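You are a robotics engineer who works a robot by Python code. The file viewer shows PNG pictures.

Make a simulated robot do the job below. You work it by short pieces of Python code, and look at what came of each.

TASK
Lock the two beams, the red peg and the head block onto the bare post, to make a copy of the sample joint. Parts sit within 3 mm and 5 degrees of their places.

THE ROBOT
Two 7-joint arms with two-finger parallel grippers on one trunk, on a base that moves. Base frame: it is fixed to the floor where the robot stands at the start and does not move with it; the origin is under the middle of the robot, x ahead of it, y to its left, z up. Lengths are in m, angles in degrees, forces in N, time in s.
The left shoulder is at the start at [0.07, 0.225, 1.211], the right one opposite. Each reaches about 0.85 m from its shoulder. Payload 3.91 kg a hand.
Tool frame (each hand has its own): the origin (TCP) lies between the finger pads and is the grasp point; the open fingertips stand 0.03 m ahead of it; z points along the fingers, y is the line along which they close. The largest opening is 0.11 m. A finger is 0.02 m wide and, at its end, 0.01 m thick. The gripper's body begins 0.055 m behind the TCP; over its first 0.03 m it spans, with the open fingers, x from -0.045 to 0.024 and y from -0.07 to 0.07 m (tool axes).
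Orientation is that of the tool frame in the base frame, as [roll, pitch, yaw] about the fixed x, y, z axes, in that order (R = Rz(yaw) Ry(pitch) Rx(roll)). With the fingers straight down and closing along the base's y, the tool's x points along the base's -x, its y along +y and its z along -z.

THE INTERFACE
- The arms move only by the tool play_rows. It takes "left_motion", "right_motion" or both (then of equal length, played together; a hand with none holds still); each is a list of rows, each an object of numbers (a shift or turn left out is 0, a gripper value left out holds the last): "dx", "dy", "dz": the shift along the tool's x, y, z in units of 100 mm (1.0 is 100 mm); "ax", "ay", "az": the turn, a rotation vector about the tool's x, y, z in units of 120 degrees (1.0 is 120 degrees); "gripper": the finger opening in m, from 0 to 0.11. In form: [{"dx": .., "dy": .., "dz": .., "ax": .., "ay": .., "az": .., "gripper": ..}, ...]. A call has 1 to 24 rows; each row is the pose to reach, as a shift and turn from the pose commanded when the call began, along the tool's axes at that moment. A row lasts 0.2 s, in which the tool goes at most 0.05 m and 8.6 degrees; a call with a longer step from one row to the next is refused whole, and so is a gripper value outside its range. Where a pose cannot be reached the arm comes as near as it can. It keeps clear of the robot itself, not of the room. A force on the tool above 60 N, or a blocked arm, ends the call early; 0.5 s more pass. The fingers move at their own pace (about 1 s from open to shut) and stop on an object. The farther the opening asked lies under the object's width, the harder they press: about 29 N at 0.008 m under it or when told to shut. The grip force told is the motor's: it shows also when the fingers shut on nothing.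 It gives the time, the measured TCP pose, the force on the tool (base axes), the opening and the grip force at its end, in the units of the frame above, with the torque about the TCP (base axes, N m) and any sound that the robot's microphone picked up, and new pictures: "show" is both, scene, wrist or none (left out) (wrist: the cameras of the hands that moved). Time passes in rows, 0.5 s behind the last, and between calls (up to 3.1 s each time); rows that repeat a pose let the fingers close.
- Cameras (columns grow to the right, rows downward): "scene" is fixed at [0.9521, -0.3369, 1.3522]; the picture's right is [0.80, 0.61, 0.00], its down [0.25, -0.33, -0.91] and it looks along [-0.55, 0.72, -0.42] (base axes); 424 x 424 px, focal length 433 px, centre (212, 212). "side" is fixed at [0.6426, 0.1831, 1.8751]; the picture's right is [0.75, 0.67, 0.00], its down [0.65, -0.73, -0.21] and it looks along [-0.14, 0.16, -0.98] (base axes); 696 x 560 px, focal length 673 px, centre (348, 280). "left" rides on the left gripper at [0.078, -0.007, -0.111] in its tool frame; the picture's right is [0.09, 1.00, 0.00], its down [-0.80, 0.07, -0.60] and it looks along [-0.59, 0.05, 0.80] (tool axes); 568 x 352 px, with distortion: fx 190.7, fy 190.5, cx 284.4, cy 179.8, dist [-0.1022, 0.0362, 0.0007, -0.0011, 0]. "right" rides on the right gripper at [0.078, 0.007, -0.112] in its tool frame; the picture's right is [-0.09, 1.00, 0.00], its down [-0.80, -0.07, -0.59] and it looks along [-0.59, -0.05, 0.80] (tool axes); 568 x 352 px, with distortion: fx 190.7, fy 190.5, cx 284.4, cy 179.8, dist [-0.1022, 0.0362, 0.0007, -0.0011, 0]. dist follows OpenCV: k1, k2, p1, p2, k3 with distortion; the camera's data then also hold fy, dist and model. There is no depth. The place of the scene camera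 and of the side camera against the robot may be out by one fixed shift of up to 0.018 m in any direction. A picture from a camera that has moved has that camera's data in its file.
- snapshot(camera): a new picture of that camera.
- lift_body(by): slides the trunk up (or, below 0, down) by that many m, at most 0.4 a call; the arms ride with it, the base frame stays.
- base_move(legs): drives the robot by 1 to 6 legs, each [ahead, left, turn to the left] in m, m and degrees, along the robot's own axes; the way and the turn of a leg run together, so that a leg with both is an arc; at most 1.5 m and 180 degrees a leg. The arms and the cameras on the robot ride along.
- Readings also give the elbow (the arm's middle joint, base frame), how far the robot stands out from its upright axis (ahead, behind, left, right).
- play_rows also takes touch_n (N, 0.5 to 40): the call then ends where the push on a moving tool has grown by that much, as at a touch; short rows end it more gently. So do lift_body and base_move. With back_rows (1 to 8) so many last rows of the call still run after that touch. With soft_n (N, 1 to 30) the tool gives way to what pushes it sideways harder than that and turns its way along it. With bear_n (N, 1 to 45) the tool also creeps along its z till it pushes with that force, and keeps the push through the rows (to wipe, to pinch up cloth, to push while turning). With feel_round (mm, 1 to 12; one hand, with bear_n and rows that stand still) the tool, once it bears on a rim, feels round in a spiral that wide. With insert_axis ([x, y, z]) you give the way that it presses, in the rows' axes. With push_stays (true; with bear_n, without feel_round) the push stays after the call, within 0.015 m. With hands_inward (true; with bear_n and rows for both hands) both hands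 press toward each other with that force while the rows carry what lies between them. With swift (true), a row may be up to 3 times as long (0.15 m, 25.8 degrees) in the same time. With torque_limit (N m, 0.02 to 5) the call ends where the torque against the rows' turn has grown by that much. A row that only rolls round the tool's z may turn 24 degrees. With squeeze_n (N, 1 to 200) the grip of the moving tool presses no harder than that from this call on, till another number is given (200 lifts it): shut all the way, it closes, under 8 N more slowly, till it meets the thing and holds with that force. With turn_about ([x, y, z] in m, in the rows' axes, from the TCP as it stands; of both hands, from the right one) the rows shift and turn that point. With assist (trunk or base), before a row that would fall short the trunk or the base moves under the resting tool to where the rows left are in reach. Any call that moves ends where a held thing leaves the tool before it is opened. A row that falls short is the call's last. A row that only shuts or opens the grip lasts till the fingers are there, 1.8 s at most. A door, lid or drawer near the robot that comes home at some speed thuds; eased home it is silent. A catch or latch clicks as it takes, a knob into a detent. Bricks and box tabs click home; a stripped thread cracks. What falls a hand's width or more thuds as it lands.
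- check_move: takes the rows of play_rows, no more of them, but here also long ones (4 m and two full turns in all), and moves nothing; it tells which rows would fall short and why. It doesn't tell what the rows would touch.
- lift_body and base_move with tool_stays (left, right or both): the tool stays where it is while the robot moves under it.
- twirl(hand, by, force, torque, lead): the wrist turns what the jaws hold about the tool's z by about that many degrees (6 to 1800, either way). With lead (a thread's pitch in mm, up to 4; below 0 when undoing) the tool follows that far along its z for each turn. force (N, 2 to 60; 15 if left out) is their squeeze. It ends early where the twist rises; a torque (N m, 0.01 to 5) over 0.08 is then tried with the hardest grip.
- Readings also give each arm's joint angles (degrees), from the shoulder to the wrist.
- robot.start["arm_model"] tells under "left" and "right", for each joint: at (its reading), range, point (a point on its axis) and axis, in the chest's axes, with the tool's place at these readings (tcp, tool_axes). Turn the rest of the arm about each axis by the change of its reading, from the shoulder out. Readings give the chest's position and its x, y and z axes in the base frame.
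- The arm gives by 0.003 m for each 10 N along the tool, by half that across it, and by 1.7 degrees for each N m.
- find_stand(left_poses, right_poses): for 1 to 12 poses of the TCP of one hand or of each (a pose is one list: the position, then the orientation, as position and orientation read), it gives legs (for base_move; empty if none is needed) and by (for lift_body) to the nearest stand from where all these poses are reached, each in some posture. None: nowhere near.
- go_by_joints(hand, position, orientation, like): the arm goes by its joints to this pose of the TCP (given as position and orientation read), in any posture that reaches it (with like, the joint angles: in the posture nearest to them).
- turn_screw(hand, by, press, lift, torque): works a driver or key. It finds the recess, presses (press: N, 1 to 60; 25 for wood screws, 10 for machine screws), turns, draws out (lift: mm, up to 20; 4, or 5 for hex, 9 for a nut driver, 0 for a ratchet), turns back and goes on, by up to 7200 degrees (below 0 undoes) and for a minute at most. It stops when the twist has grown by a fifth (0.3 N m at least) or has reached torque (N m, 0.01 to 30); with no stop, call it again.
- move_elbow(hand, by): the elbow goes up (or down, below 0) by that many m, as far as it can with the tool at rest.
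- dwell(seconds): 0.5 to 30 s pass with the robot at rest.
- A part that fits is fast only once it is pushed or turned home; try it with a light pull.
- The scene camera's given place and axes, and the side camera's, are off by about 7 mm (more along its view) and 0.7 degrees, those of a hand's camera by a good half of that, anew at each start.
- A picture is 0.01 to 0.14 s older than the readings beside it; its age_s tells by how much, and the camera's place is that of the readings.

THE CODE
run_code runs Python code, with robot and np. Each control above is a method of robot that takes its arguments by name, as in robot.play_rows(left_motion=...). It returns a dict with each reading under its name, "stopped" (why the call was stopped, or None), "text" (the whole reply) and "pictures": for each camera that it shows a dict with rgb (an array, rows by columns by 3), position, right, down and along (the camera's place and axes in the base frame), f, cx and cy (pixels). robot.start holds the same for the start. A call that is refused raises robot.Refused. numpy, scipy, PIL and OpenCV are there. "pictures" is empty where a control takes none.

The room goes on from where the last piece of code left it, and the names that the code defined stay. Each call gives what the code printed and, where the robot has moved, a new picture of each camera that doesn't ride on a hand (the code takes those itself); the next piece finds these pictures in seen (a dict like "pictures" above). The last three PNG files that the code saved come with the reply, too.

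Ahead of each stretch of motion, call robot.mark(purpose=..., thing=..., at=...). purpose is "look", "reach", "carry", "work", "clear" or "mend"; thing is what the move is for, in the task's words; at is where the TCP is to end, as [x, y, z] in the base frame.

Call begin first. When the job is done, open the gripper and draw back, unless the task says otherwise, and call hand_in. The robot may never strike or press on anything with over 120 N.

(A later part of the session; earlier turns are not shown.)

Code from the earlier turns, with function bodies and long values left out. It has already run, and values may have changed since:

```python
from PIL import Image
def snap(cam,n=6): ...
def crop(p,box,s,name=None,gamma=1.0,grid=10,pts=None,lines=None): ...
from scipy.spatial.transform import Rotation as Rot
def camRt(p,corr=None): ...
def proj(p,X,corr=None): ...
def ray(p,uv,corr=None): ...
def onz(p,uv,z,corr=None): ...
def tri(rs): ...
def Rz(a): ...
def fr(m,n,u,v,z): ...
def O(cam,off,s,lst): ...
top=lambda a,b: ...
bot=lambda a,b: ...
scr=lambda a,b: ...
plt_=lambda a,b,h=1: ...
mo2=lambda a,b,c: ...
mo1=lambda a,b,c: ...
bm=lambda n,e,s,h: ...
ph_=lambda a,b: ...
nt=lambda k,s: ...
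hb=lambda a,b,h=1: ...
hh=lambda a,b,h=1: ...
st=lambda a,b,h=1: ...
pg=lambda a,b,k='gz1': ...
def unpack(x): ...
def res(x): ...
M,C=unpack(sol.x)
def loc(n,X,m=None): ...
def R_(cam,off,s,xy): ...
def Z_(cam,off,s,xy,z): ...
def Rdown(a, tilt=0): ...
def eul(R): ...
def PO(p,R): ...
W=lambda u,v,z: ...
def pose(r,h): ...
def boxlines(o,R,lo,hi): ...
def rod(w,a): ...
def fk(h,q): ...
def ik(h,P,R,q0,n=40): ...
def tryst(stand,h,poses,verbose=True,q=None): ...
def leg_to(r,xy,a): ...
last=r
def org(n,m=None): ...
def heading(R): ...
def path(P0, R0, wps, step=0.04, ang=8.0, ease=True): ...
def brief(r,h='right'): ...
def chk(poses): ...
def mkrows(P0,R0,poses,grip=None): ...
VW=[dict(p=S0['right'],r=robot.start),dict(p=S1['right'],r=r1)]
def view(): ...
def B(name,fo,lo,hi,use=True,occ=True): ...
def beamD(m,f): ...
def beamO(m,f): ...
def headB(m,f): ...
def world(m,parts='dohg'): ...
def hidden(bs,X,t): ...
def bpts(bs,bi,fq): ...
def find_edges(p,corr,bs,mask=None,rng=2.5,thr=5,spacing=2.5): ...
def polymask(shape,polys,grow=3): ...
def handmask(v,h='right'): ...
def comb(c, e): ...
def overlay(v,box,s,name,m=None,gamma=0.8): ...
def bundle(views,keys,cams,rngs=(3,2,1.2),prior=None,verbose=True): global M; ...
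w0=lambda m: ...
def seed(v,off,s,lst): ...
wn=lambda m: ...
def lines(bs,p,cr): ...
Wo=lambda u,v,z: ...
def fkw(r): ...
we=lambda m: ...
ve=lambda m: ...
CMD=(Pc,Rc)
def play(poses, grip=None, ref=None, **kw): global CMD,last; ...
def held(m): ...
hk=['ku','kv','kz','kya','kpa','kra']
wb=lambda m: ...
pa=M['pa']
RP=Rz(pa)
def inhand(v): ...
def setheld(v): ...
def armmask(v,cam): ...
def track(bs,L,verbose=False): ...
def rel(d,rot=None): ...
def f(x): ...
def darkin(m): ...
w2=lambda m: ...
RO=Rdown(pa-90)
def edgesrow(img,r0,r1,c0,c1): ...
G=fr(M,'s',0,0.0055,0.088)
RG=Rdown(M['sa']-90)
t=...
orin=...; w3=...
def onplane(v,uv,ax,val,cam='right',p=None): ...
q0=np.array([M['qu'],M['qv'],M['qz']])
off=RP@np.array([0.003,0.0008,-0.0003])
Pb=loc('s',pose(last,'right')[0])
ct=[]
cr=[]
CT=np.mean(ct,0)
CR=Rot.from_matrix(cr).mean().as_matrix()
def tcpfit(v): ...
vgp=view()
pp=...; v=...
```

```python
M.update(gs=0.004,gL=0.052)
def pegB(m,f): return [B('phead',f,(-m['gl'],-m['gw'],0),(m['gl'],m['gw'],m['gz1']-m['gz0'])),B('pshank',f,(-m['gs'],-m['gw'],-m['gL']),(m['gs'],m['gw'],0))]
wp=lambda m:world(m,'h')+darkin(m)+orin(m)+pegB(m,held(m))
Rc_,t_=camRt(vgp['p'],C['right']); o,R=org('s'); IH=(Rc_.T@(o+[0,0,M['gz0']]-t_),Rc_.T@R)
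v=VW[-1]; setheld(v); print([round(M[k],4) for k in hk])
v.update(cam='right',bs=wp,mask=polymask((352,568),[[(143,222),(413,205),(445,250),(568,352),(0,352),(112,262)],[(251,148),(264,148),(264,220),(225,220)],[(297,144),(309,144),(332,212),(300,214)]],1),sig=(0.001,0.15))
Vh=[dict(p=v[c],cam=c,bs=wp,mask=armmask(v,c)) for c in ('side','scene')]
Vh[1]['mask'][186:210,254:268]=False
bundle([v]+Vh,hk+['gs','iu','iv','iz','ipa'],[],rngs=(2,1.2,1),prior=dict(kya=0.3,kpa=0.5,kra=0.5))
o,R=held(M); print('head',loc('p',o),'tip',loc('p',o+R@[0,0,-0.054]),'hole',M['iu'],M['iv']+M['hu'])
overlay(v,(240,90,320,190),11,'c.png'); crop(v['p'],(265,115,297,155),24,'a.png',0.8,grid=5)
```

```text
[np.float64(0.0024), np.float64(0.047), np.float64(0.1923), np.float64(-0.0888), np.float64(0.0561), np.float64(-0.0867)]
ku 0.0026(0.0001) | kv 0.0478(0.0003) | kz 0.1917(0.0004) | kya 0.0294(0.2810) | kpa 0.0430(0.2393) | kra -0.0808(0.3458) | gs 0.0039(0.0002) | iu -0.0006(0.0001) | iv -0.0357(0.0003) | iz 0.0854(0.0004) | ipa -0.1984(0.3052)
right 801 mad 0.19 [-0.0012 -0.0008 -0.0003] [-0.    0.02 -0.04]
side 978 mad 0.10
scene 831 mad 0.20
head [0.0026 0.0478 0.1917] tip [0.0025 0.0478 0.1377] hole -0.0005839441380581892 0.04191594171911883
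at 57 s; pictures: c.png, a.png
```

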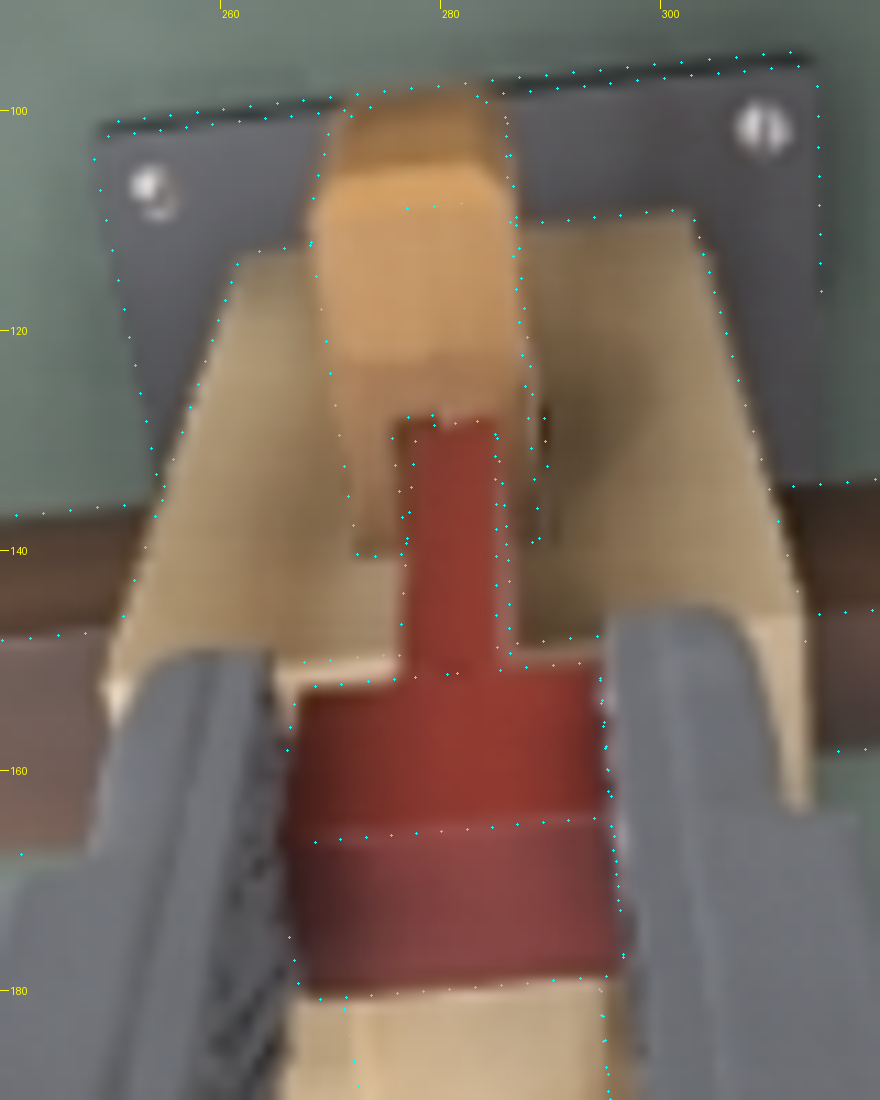

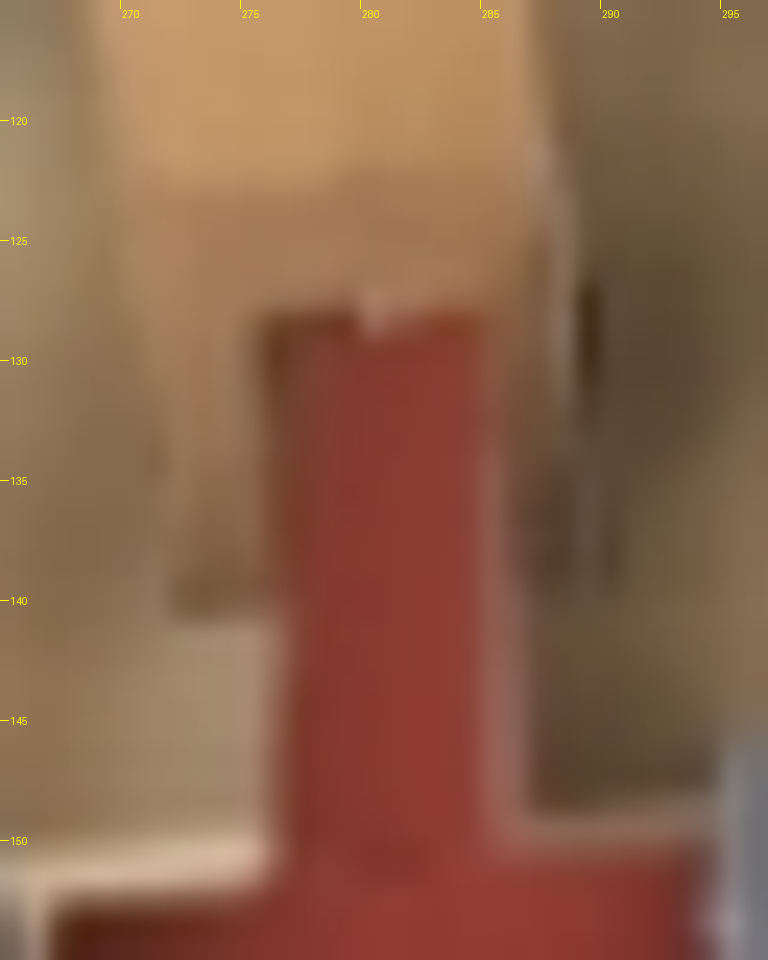

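```python
IH=inhand(VW[-1]); pegmask=VW[-1]['mask']; M['iv']=-0.0352
def trackpeg():
    v=view(); setheld(v); print('kin',[round(float(M[k]),4) for k in hk])
    v.update(cam='right',bs=wp,mask=pegmask,sig=(0.001,0.15))
    Vh=[dict(p=v[c],cam=c,bs=wp,mask=armmask(v,c)) for c in ('side','scene')]
    bundle([v]+Vh,hk,[],rngs=(2,1.2,1),prior=dict(kya=0.3,kpa=0.3,kra=0.3,ku=0.001,kv=0.001,kz=0.001),verbose=False)
    o,R=held(M); print('fit head',loc('p',o),'tip',loc('p',o+R@[0,0,-0.054]))
    Rc,t=camRt(v['p'],C['right']+v['e']); o=t+Rc@IH[0]; print('cam head',loc('p',o),'tip',loc('p',o+Rc@IH[1]@[0,0,-0.054]))
    overlay(v,(240,90,320,190),11,'c.png'); crop(v['p'],(265,115,297,155),24,'a.png',0.8,grid=5); return v
robot.mark(purpose='carry',thing='red peg',at=W(0,0.047,0.156).tolist())
play([rel((-0.002,-0.003,-0.003)),rel((-0.0031,-0.005,-0.007)),rel((-0.0031,-0.005,-0.009))])
v=trackpeg()
```

```text
t 58.3 stop None | P [0.5079 0.3987 1.02  ] uvz [-0.0043  0.048   0.215 ] ori [-180.0, 0.0, 112.0] hd -68.00 
 F(uvz) [ 0.191   1.0018 -0.3   ] T(uvz) [0.0261 0.011  0.    ] w 0.023 28.7 
 q [107.8, 5.8, -116.1, 92.3, -65.0, 16.5, -98.5] elbow [-0.1233 -0.2028  0.589 ] chest [0.083, 0.2479, 1.3094] {}
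 meas-cmd uvz mm [-3.1531 -0.4834  1.4867] deg [ 0.     0.    -0.102]
kin [-0.002, 0.0428, 0.184, 0.0658, -0.0489, 0.0826]
fit head [-0.003   0.0424  0.184 ] tip [-0.0028  0.0426  0.13  ]
cam head [-0.0031  0.0422  0.1837] tip [-0.0031  0.0422  0.1297]
at 58 s; pictures: scene, side, c.png, a.png
```

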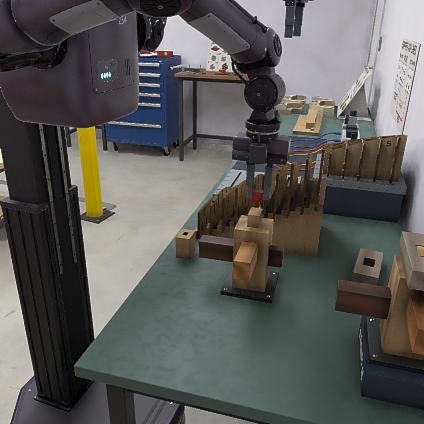

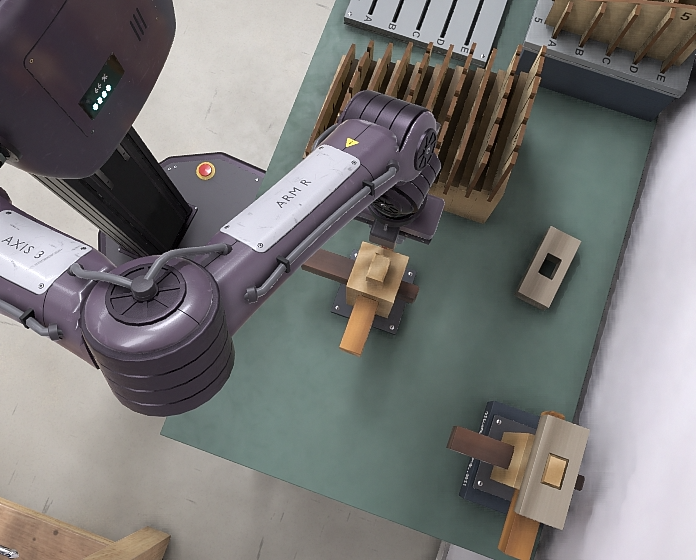

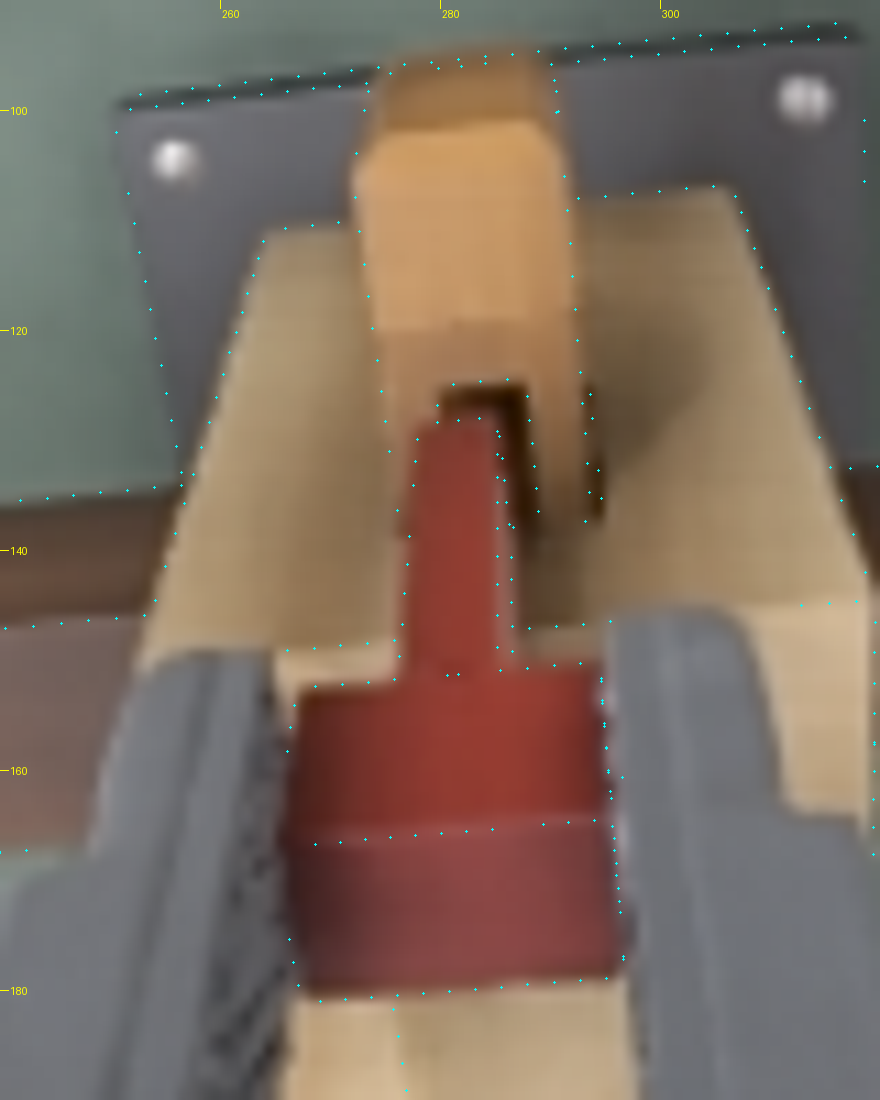

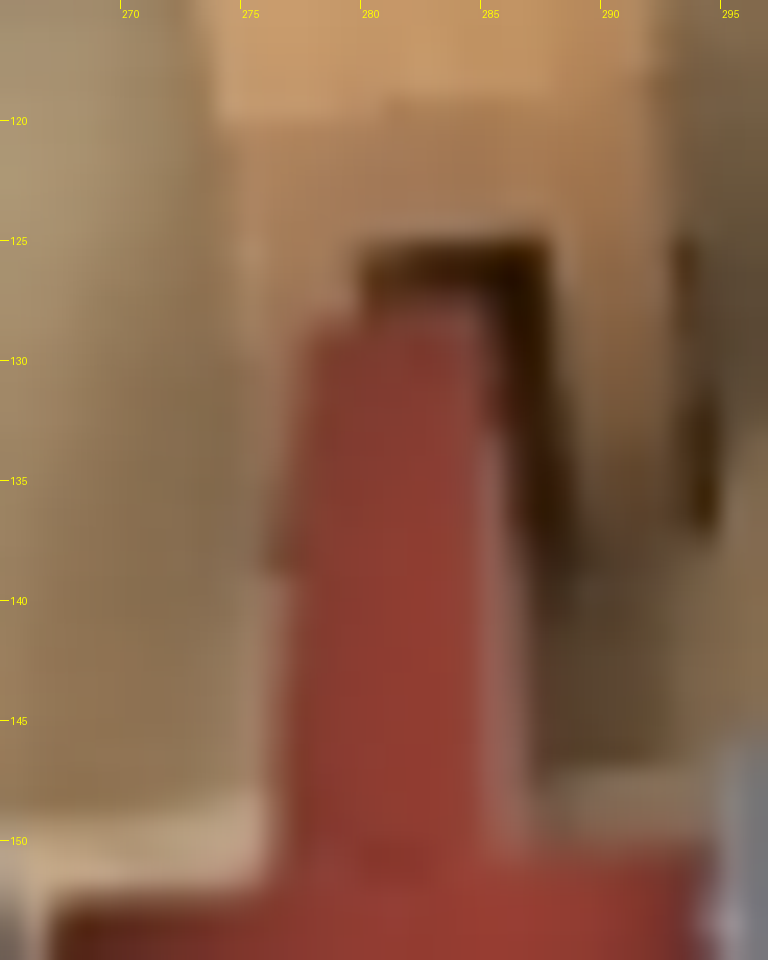

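```python
play([rel((0.001,0.0002,-0.001)),rel((0.002,0.0004,-0.0025))])
v=trackpeg()
```

```text
t 59.0 stop None | P [0.5102 0.399  1.0179] uvz [-0.002   0.0474  0.2129] ori [-179.9, 0.0, 112.0] hd -68.00 
 F(uvz) [ 0.0405  0.6312 -0.2   ] T(uvz) [ 0.0333 -0.0243  0.02  ] w 0.023 29.1 
 q [107.5, 5.6, -116.4, 91.7, -64.8, 16.5, -98.8] elbow [-0.1191 -0.1955  0.5867] chest [0.083, 0.2478, 1.3094] {}
 meas-cmd uvz mm [-2.9092 -1.4708  1.8867] deg [ 0.0001  0.1    -0.102 ]
kin [-0.0, 0.0423, 0.1826, 0.025, 0.0192, -0.0103]
fit head [-0.0012  0.0427  0.1816] tip [-0.0012  0.0427  0.1276]
cam head [-0.0013  0.0422  0.1811] tip [-0.0014  0.0422  0.1271]
at 59 s; pictures: scene, side, c.png, a.png
```

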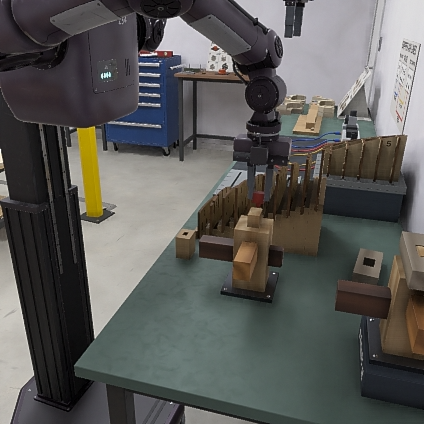

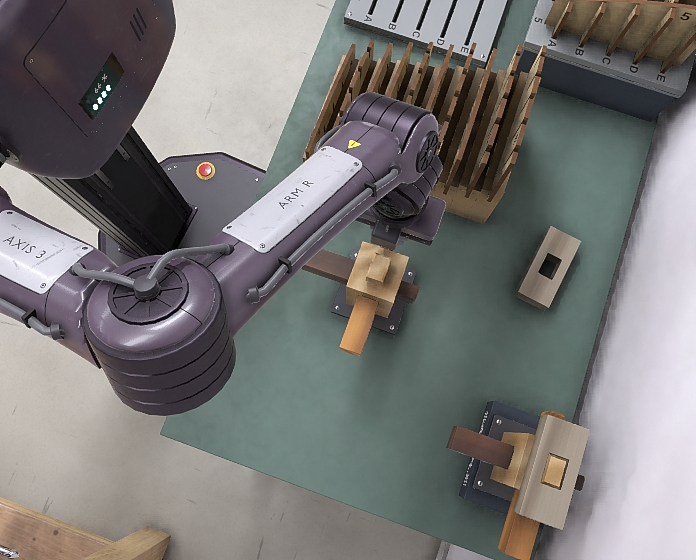

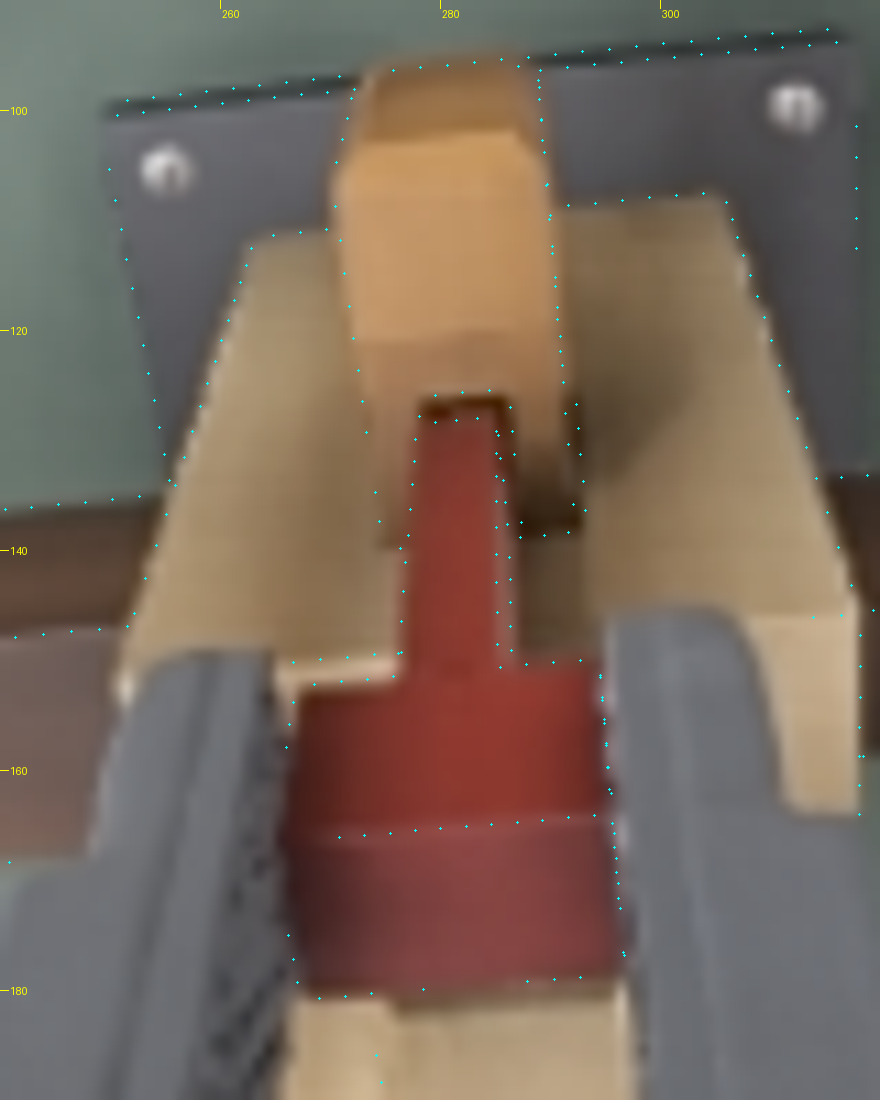

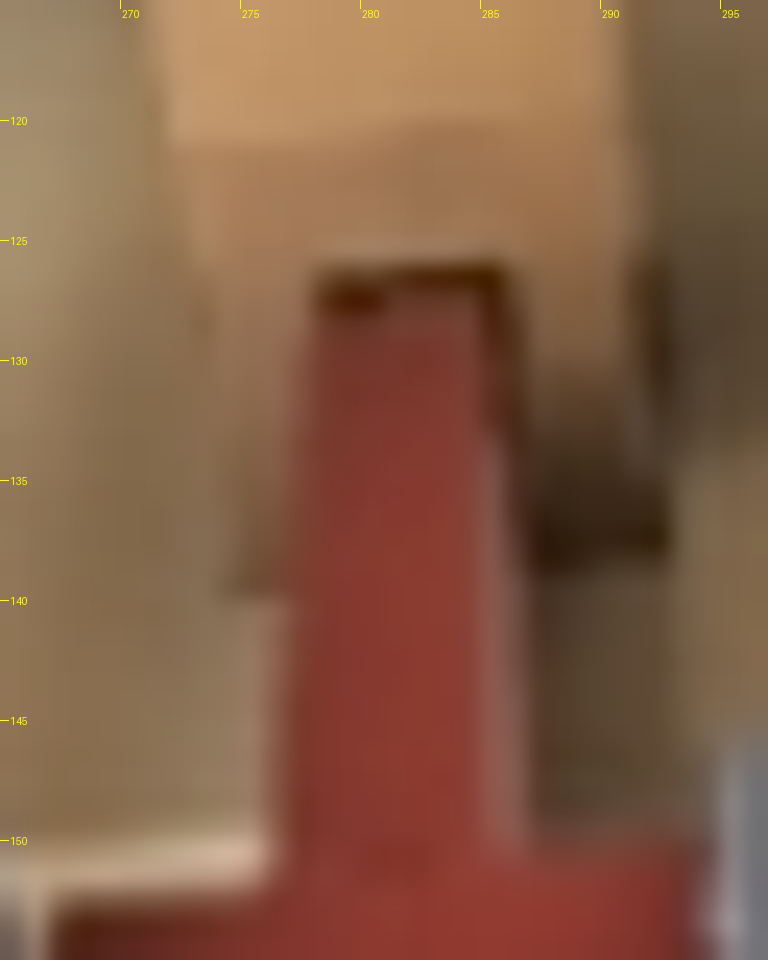

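```python
robot.mark(purpose='work',thing='red peg',at=W(0,0.047,0.156).tolist())
zs=[0.001,0.0025,0.0045,0.007,0.012,0.022,0.034,0.046,0.052,0.056,0.0585]
C0=CMD
play([rel((0.0007,0.0003,-z)) for z in zs],touch_n=9)
v=trackpeg(); crop(v['p'],(200,60,380,230),6,'a.png',0.8)
```

```text
t 62.3 stop None | P [0.5118 0.4007 0.9609] uvz [0.0001 0.0484 0.1559] ori [179.8, 0.1, 112.0] hd -68.00 
 F(uvz) [ 1.6677 -0.6773  4.6   ] T(uvz) [-0.0281 -0.0426  0.    ] w 0.023 29.0 
 q [101.1, 3.2, -120.3, 87.7, -60.7, 11.9, -99.9] elbow [-0.112  -0.1845  0.5518] chest [0.0827, 0.2473, 1.3095] {}
 meas-cmd uvz mm [-1.4871 -0.7977  3.3867] deg [-0.1002 -0.1999 -0.1018]
kin [0.0001, 0.0431, 0.1253, 0.0359, -0.2344, -0.0997]
fit head [0.0002 0.0433 0.1253] tip [0.0004 0.0432 0.0713]
cam head [0.0001 0.043  0.1248] tip [0.0003 0.0429 0.0708]
at 62 s; pictures: scene, side, c.png, a.png
```

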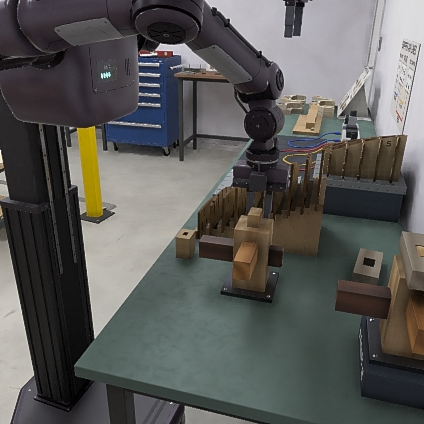

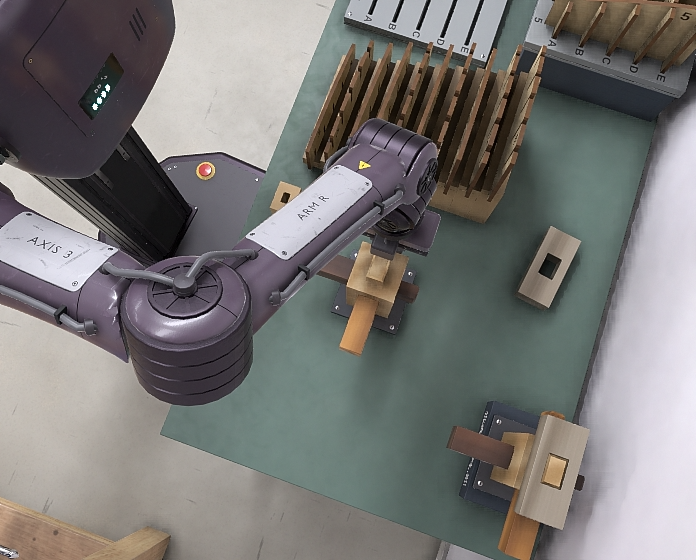

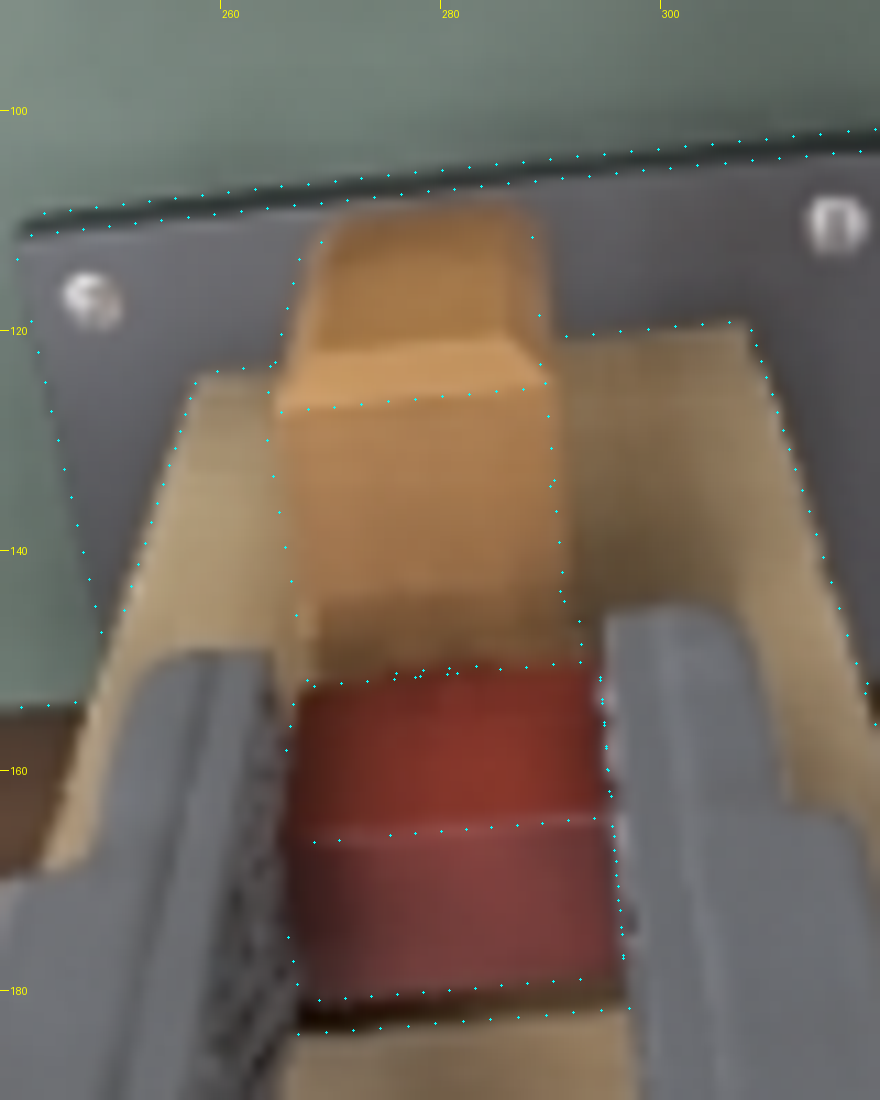

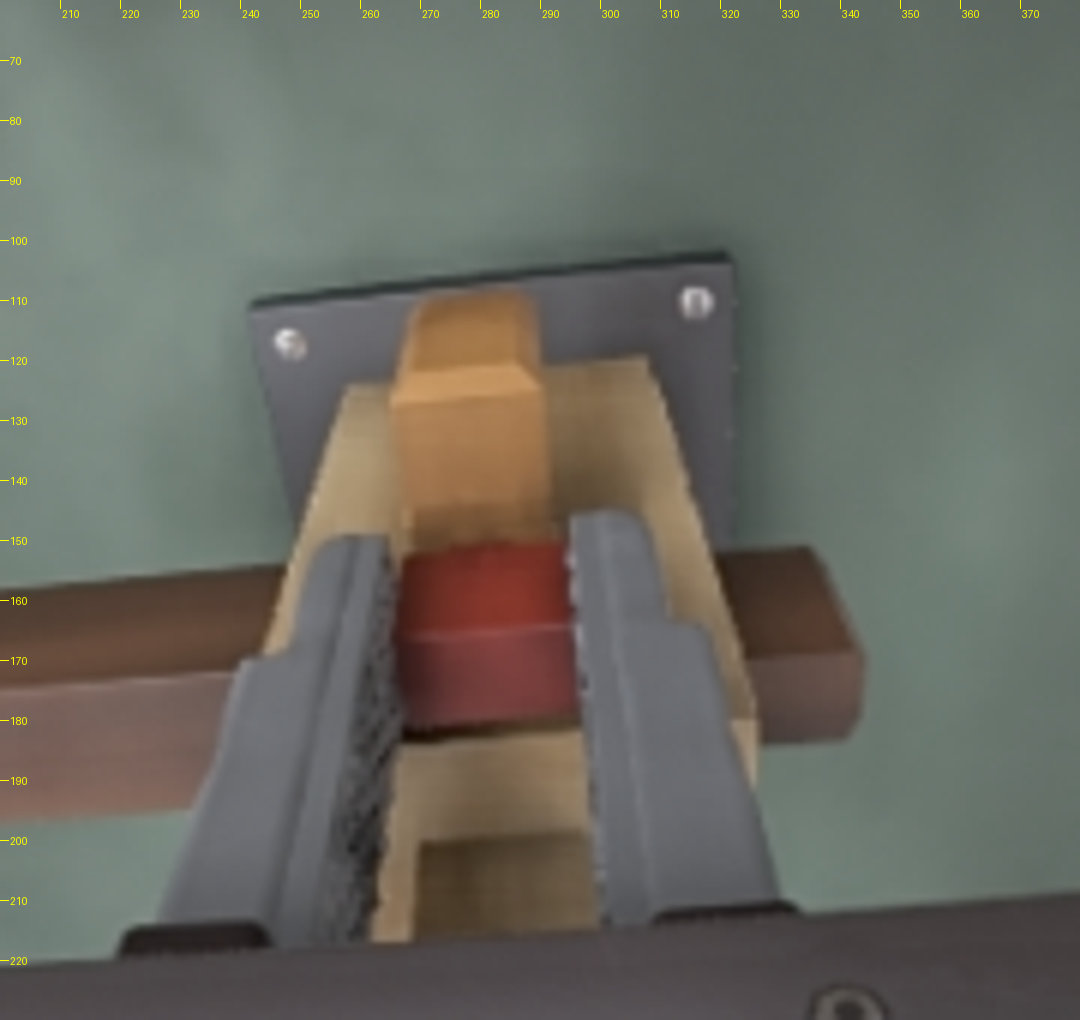

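```python
RH=Rdown(M['ha']-90)
Hp=[('up',W(0.06,0.03,0.24),RO),('via',W(0.19,0.03,0.23),RH),('hover',fr(M,'h',0,0,0.12),RH),('pick',fr(M,'h',0,0,0.034),RH),('via',W(0.19,0.03,0.2),RH),('pre',W(0,0,0.235),RO),('on',W(0,0,0.183),RO)]
out=[]; q0=last['right_joint angles']
for u in (-0.42,-0.39,-0.36,-0.33):
  for v_ in (0.04,0.08,0.12):
    for a in (17.5,30,42,55):
      for lift in (0.0,0.1):
        b=W(u,v_,0); r=tryst((b[0],b[1],a,lift),'right',Hp,0,q0)
        out.append((r.min(),u,v_,a,lift,r))
out.sort(key=lambda x:-x[0])
for o in out[:22]: print(o)
print('leg',loc('p',[0.4497,0.0156,0]), 'base now',loc('p',[0.0773,0.2428,0]))
print(robot.find_stand(right_poses=[PO(p,R) for _,p,R in Hp])['text'])
```

```text
(np.float64(13.0), -0.39, 0.12, 30, 0.0, array([17., 16., 15., 13., 16., 15., 15.]))
(np.float64(12.0), -0.36, 0.08, 30, 0.0, array([20., 18., 18., 14., 18., 12., 12.]))
(np.float64(11.0), -0.39, 0.04, 42, 0.0, array([16., 14., 17., 19., 15., 11., 11.]))
(np.float64(11.0), -0.36, 0.12, 30, 0.1, array([19., 19., 20., 13., 19., 11., 15.]))
(np.float64(11.0), -0.33, 0.04, 30, 0.0, array([23., 20., 14., 12., 20., 11., 11.]))
(np.float64(10.0), -0.42, 0.08, 42, 0.0, array([13., 12., 16., 18., 13., 10., 12.]))
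(np.float64(10.0), -0.39, 0.08, 42, 0.1, array([16., 16., 20., 20., 17., 10., 14.]))
(np.float64(9.0), -0.42, 0.12, 42, 0.1, array([13., 15., 20.,  9., 16., 10., 13.]))
(np.float64(8.0), -0.42, 0.04, 55, 0.1, array([11., 12., 20., 26., 14.,  8., 12.]))
(np.float64(8.0), -0.39, 0.08, 42, 0.0, array([13., 12., 17., 20., 14.,  8.,  8.]))
(np.float64(8.0), -0.36, 0.04, 42, 0.1, array([19., 18., 21., 24., 18.,  8., 12.]))
(np.float64(8.0), -0.36, 0.12, 30, 0.0, array([17., 16., 18., 20., 17.,  8.,  9.]))
(np.float64(8.0), -0.33, 0.08, 30, 0.1, array([22., 21., 20., 12., 20.,  8., 12.]))
(np.float64(7.0), -0.39, 0.12, 42, 0.1, array([13., 15., 21., 25., 16.,  7., 11.]))
(np.float64(6.0), -0.36, 0.04, 42, 0.0, array([17., 15., 18., 20., 16.,  6.,  6.]))
(np.float64(6.0), -0.33, 0.08, 30, 0.0, array([20., 19., 19., 20., 19.,  6.,  6.]))
(np.float64(5.0), -0.42, 0.12, 42, 0.0, array([ 9., 10., 16., 19., 12.,  5.,  7.]))
(np.float64(5.0), -0.33, 0.12, 30, 0.1, array([18., 19., 21., 23., 19.,  5.,  9.]))
(np.float64(4.0), -0.39, 0.12, 42, 0.0, array([ 9., 10., 17., 20., 11.,  4.,  5.]))
(np.float64(4.0), -0.36, 0.08, 42, 0.1, array([16., 16., 21., 24., 17.,  4.,  8.]))
(np.float64(3.0), -0.39, 0.04, 55, 0.1, array([11., 12., 21., 26., 14.,  3.,  8.]))
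(np.float64(3.0), -0.36, 0.04, 30, 0.0, array([22., 19.,  8.,  3., 19., 16., 16.]))
leg [-0.2023 -0.285  -0.805 ] base now [-0.4619  0.0656 -0.805 ]
legs: [[0.15, 0.15, 0.0]]
by: -0.2
at 62 s; pictures: scene, side
```

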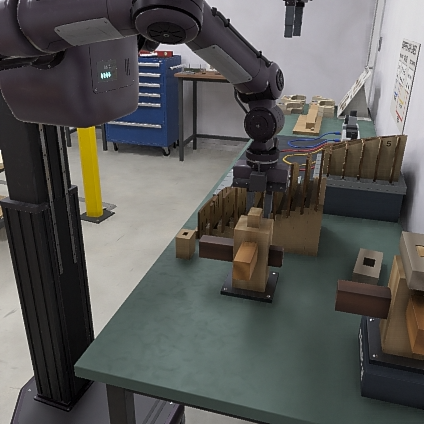

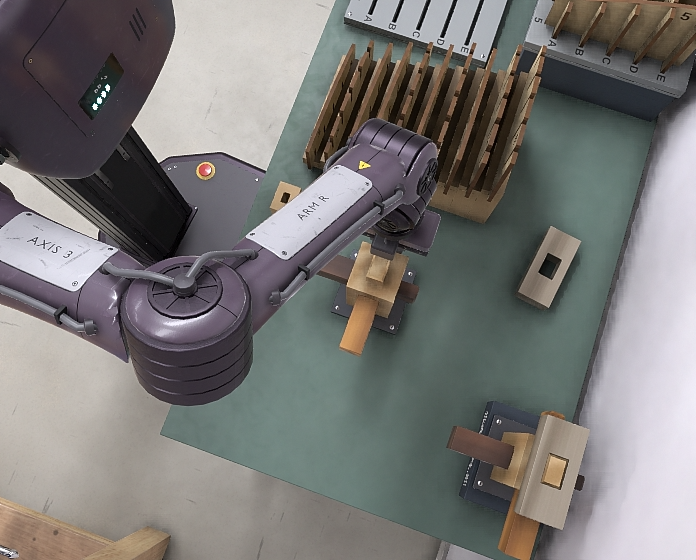

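```python
b=W(-0.393,0.085,0); tryst((b[0],b[1],40,0.1),'right',Hp,1,q0)
Pu=W(0.035,0.035,0.245)
robot.mark(purpose='clear',thing='red peg',at=Pu.tolist())
play([CMD],0.042)
pp=path(*CMD,[(W(0.0016,0.053,0.185),RO),(W(0.008,0.051,0.22),RO),(Pu,RO)],step=0.03)
play(pp,[0.042]+[0.08]*(len(pp)-1)); v=view()
crop(v['p'],(160,60,360,230),5,'a.png',0.8)
G=fr(M,'h',0,0,0.034)
robot.mark(purpose='reach',thing='head block',at=G.tolist())
lg=leg_to(last,b,40); print(lg)
last=robot.base_move(legs=[lg],tool_stays='right'); print(last['text']); brief(last); v=view()
crop(v['p'],(0,0,568,260),2.4,'b.png',0.8,grid=20)
```

```text
right up [ 119.   43. -126.  119.  -67.   11.  -91.] err 0.000 mg 17 elbow [-0.   -0.23  0.61] tcp/chest [ 0.41 -0.19 -0.27]
right via [ 112.   35. -126.   88.  -67.   19. -102.] err 0.000 mg 17 elbow [ 0.02 -0.19  0.59] tcp/chest [ 0.53 -0.23 -0.28]
right hover [  88.    7. -124.   43.  -64.   23. -112.] err 0.000 mg 20 elbow [ 0.03 -0.04  0.49] tcp/chest [ 0.62 -0.15 -0.39]
right pick [  75.   -3. -136.   22.  -54.   33. -111.] err 0.000 mg 11 elbow [0.01 0.   0.42] tcp/chest [ 0.62 -0.15 -0.47]
right via [ 106.   35. -124.   86.  -66.   15. -103.] err 0.000 mg 18 elbow [ 0.03 -0.19  0.57] tcp/chest [ 0.53 -0.23 -0.31]
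right pre [ 120.   51. -126.  133.  -69.    6.  -85.] err 0.000 mg 11 elbow [-0.02 -0.27  0.6 ] tcp/chest [ 0.34 -0.2  -0.27]
right on [ 108.   51. -124.  129.  -68.   -3.  -88.] err 0.000 mg 15 elbow [-0.   -0.26  0.56] tcp/chest [ 0.34 -0.2  -0.32]
t 63.7 stop None | P [0.512  0.4008 0.9605] uvz [0.0003 0.0484 0.1555] ori [179.9, 0.1, 112.0] hd -68.00 
 F(uvz) [-1.0074 -0.8861  0.1   ] T(uvz) [ 0.0148 -0.0168 -0.01  ] w 0.0418 0.0 
 q [101.1, 3.2, -120.3, 87.7, -60.7, 11.9, -99.9] elbow [-0.112  -0.1845  0.5518] chest [0.0831, 0.2476, 1.3094] {}
 meas-cmd uvz mm [-1.2642 -0.7803  2.9867] deg [-0.1001 -0.0999 -0.1019]
t 65.1 stop None | P [0.5461 0.3977 1.0516] uvz [0.0308 0.0327 0.2466] ori [-179.9, -0.4, 112.0] hd -68.00 
 F(uvz) [ 0.2027 -0.2982  0.2   ] T(uvz) [ 0.0261  0.011  -0.01  ] w 0.0801 0.1 
 q [110.5, 6.3, -116.1, 86.1, -67.2, 21.9, -105.0] elbow [-0.127  -0.2009  0.6038] chest [0.0834, 0.2476, 1.3094] {}
 meas-cmd uvz mm [-4.2365 -2.2829  1.5867] deg [ 0.4001  0.0996 -0.1017]
[0.07115759801722397, 0.01146871488716906, 22.5]
time: 68.6
left_position: [0.1818, 0.8945, 1.3227]
left_orientation: [-180.0, -0.1, -140.3]
left_ft_force: [-0.2, 0.3, 0.3]
left_ft_torque: [0.0, 0.03, -0.03]
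left_grip_width: 0.11
left_grasp_force: 0.1
left_joint angles: [-7.3, 146.3, 6.7, 89.8, -83.9, 55.7, 100.5]
left_elbow: [-0.0197, 0.6672, 1.5579]
right_position: [0.5456, 0.3966, 1.0524]
right_orientation: [180.0, 0.1, 111.9]
right_ft_force: [-0.7, -0.8, -0.8]
right_ft_torque: [-0.05, 0.01, 0.0]
right_grip_width: 0.0801
right_grasp_force: 0.0
right_joint angles: [117.4, 46.6, -120.0, 125.6, -71.6, 9.5, -86.6]
right_elbow: [0.6169, 0.127, 1.4019]
trunk travel left (down, up): [-0.806, 0.134]
robot x, y, heading: [0.1361, 0.2878, 39.5]
stands out: [0.468, 0.265, 0.506, 0.505]
chest position: [0.1363, 0.2916, 1.3102]
chest axes: [[0.7704, 0.6375, -0.0036], [-0.6375, 0.7705, -0.0012], [0.002, 0.0032, 1.0]]
t 68.6 stop None | P [0.5456 0.3966 1.0524] uvz [0.0299 0.0319 0.2474] ori [180.0, 0.1, 111.9] hd -68.10 
 F(uvz) [-0.9496 -0.4778 -0.8   ] T(uvz) [-0.0426  0.0281  0.    ] w 0.0801 0.0 
 q [117.4, 46.6, -120.0, 125.6, -71.6, 9.5, -86.6] elbow [-0.0055 -0.2447  0.5969] chest [0.1363, 0.2916, 1.3102] {}
at 69 s; pictures: scene, side, a.png, b.png
```

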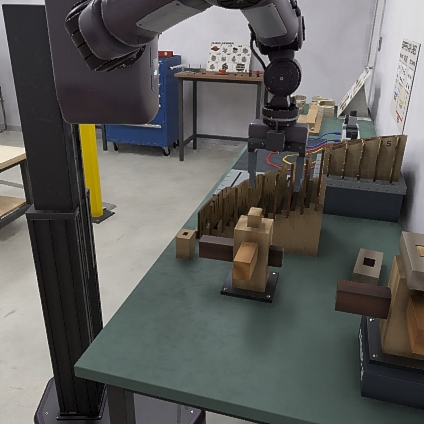

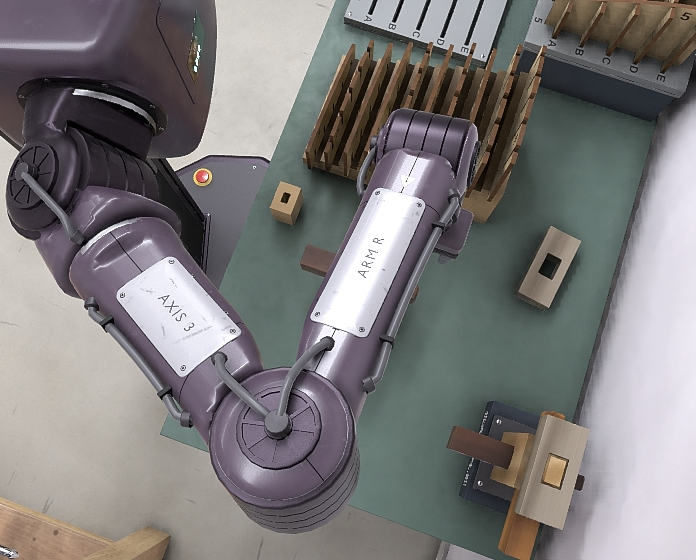

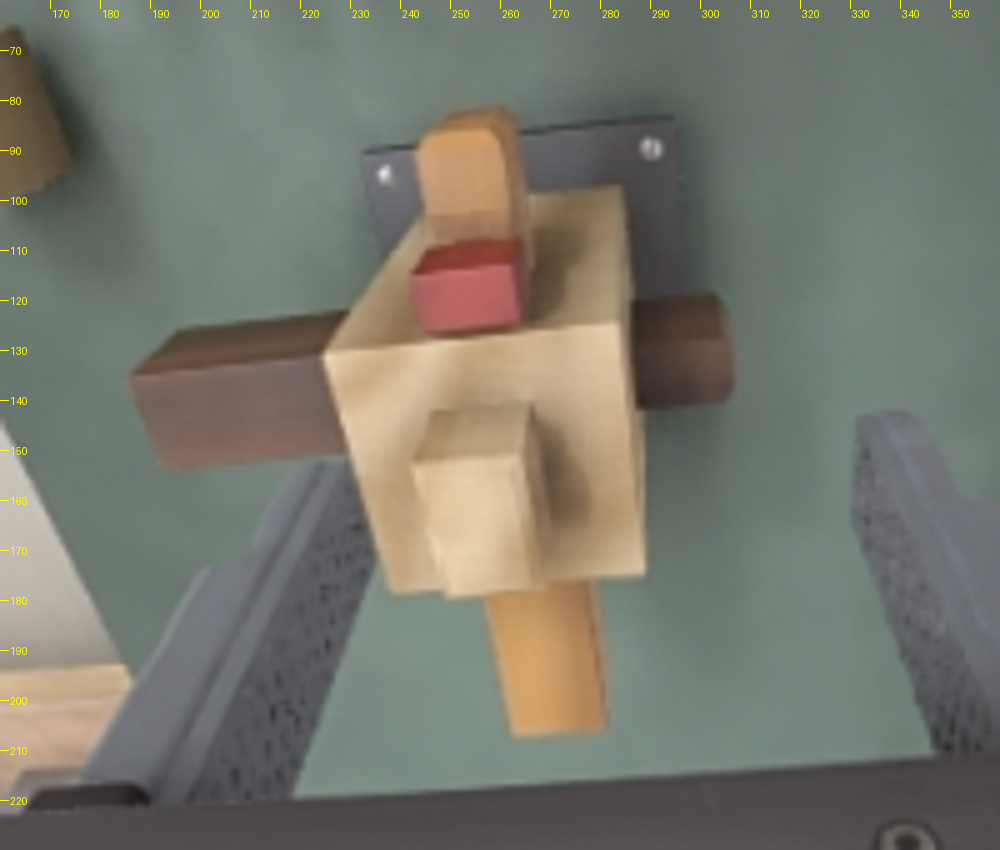

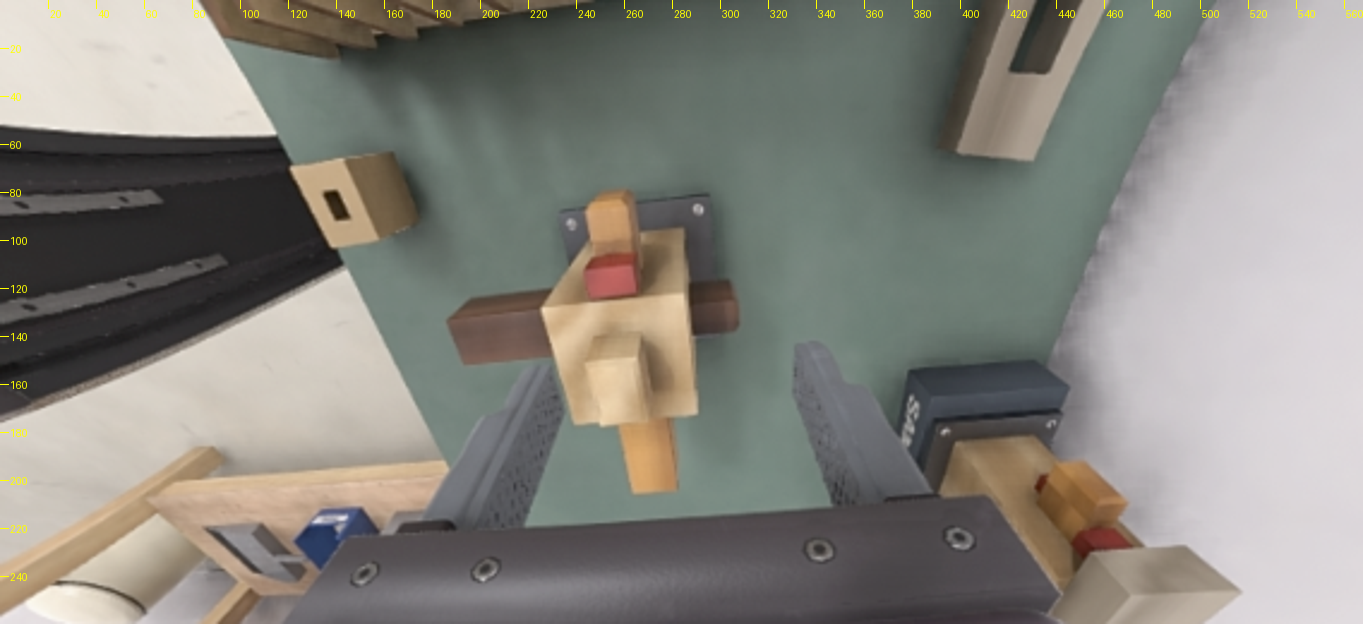

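```python
CMD=pose(last,'right')
for tl in (0,-12,-18):
    RH=Rdown(M['ha']-90,tl); RHp=Rdown(pa-90,tl); G=fr(M,'h',0,0,0.034)
    pp=path(*CMD,[(W(0.11,0.015,0.25),Rdown(-70,tl/3)),(W(0.21,0.045,0.21),Rdown(-75,tl*0.8)),(fr(M,'h',0,-0.012,0.09),RH)],step=0.04)
    back=[(G,RH),(fr(M,'h',0,-0.012,0.09),RH),(W(0.21,0.04,0.2),RH),(W(0.1,0.0,0.24),RHp),(W(0,0,0.23),RHp),(W(0,0,0.182),RHp)]
    print(tl,len(pp),robot.check_move(right_motion=mkrows(*CMD,pp+back))['text'])
    if tl==-12:
        q=last['right_joint angles']; c=np.array(last['chest position']); A=np.array(last['chest axes']).T
        for P,R in pp[1::2]+back:
            q,e,mg,pts=ik('right',A.T@(P-c),A.T@R,q); print(np.round(q),round(e,4),'tcp',np.round(loc('p',P),2),'cam',np.round(loc('p',P+R@[0.108,0.007,-0.12]),2),'j5',np.round(loc('p',c+A@pts[4]),2),'elb',np.round(loc('p',c+A@pts[3]),2))
```

```text
0 10 every row is in reach
-12 10 every row is in reach
[ 120.   48. -125.  116.  -68.   13.  -97.] 0.0 tcp [0.09 0.02 0.25] cam [0.09 0.12 0.37] j5 [0.07 0.01 0.51] elb [-0.01 -0.25  0.6 ]
[ 113.   46. -123.   99.  -65.   15. -106.] 0.0 tcp [0.16 0.02 0.24] cam [0.17 0.11 0.37] j5 [ 0.14 -0.    0.5 ] elb [ 0.   -0.24  0.58]
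[ 103.   38. -119.   82.  -61.   16. -109.] 0.0 tcp [0.21 0.05 0.2 ] cam [0.23 0.14 0.34] j5 [0.19 0.02 0.46] elb [ 0.03 -0.2   0.55]
[  92.   30. -116.   68.  -56.   15. -111.] 0.0 tcp [0.24 0.09 0.14] cam [0.26 0.17 0.28] j5 [0.21 0.05 0.4 ] elb [ 0.04 -0.15  0.5 ]
[  84.   22. -114.   55.  -54.   15. -115.] 0.0 tcp [0.25 0.12 0.09] cam [0.27 0.19 0.23] j5 [0.22 0.07 0.35] elb [ 0.04 -0.11  0.47]
[  76.   14. -114.   41.  -50.   16. -119.] 0.0 tcp [0.25 0.13 0.03] cam [0.27 0.21 0.17] j5 [0.23 0.09 0.29] elb [ 0.03 -0.08  0.42]
[  83.   22. -112.   54.  -55.   14. -116.] 0.0 tcp [0.25 0.12 0.09] cam [0.27 0.19 0.23] j5 [0.23 0.07 0.35] elb [ 0.04 -0.11  0.46]
[ 101.   43. -116.   85.  -61.   14. -110.] 0.0 tcp [0.21 0.04 0.2 ] cam [0.23 0.12 0.34] j5 [ 0.19 -0.01  0.46] elb [ 0.02 -0.22  0.54]
[ 112.   60. -119.  115.  -66.   10. -109.] 0.0 tcp [ 0.1  -0.    0.24] cam [0.11 0.08 0.38] j5 [ 0.09 -0.05  0.5 ] elb [-0.03 -0.3   0.56]
[ 111.   68. -117.  135.  -67.    2.  -97.] 0.0 tcp [0.   0.   0.23] cam [0.01 0.08 0.37] j5 [-0.   -0.05  0.49] elb [-0.06 -0.33  0.54]
[  98.   67. -115.  131.  -63.   -6. -102.] 0.0 tcp [0.   0.   0.18] cam [0.01 0.08 0.32] j5 [ 0.01 -0.06  0.44] elb [-0.05 -0.33  0.52]
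-18 10 every row is in reach
at 69 s; pictures: scene, side
```

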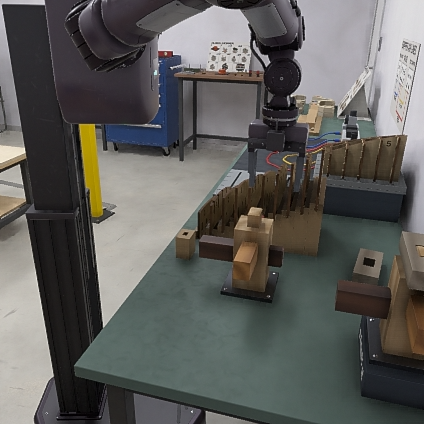

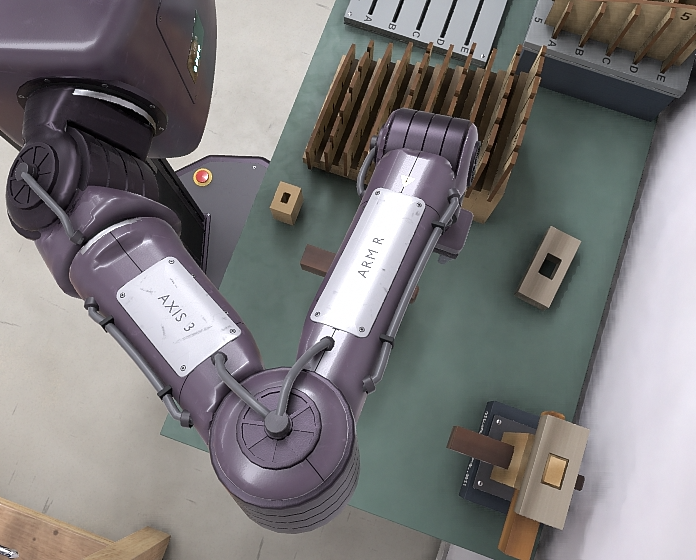

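```python
tl=-12; RH=Rdown(M['ha']-90,tl); RHp=Rdown(pa-90,tl); G=fr(M,'h',0,-0.0035,0.034)
pp=path(*CMD,[(W(0.11,0.015,0.25),Rdown(-70,tl/3)),(W(0.21,0.045,0.21),Rdown(-75,tl*0.8)),(fr(M,'h',0,-0.012,0.085),RH)],step=0.04)
robot.mark(purpose='reach',thing='head block',at=G.tolist())
play(pp,0.08); v=view()
M.update(lu=-0.0003,lv=0.0428,lz=0.125)
def pegin(m): return pegB(m,(fr(m,'p',m['lu'],m['lv'],m['lz']),Rz(m['pa'])))
w4=lambda m:world(m,'h')+darkin(m)+orin(m)+pegin(m)
v.update(cam='right',bs=w4,mask=handmask(v),sig=(0.001,0.15))
bundle([v],[],[],rngs=(3,1.5,1)); print('tcp in head frame',loc('h',pose(last,'right')[0]),loc('h',tcpfit(v)[0]),heading(tcpfit(v)[1])+90-M['ha'])
overlay(v,(0,0,568,260),2.4,'c.png')
```

```text
t 71.9 stop None | P [0.7157 0.5591 0.8925] uvz [0.2486 0.1184 0.0875] ori [-179.9, -11.9, 103.2] hd -76.78 
 F(uvz) [ 0.2577 -0.4285 -0.1   ] T(uvz) [ 0.0504  0.0443 -0.03  ] w 0.0801 0.1 
 q [87.5, 20.9, -123.0, 58.2, -47.3, 19.0, -108.0] elbow [ 0.0436 -0.1086  0.484 ] chest [0.1374, 0.2922, 1.3111] {}
 meas-cmd uvz mm [-0.1754  2.4214  2.4867] deg [-0.0836  0.1121  0.0374]

right 367 mad 0.20 [-0.0013 -0.0002  0.0011] [ 0.25 -0.19 -0.12]
tcp in head frame [-0.0005 -0.0096  0.0875] [-0.0001 -0.0107  0.0865] 0.01784507699688831
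at 72 s; pictures: scene, side, c.png
```

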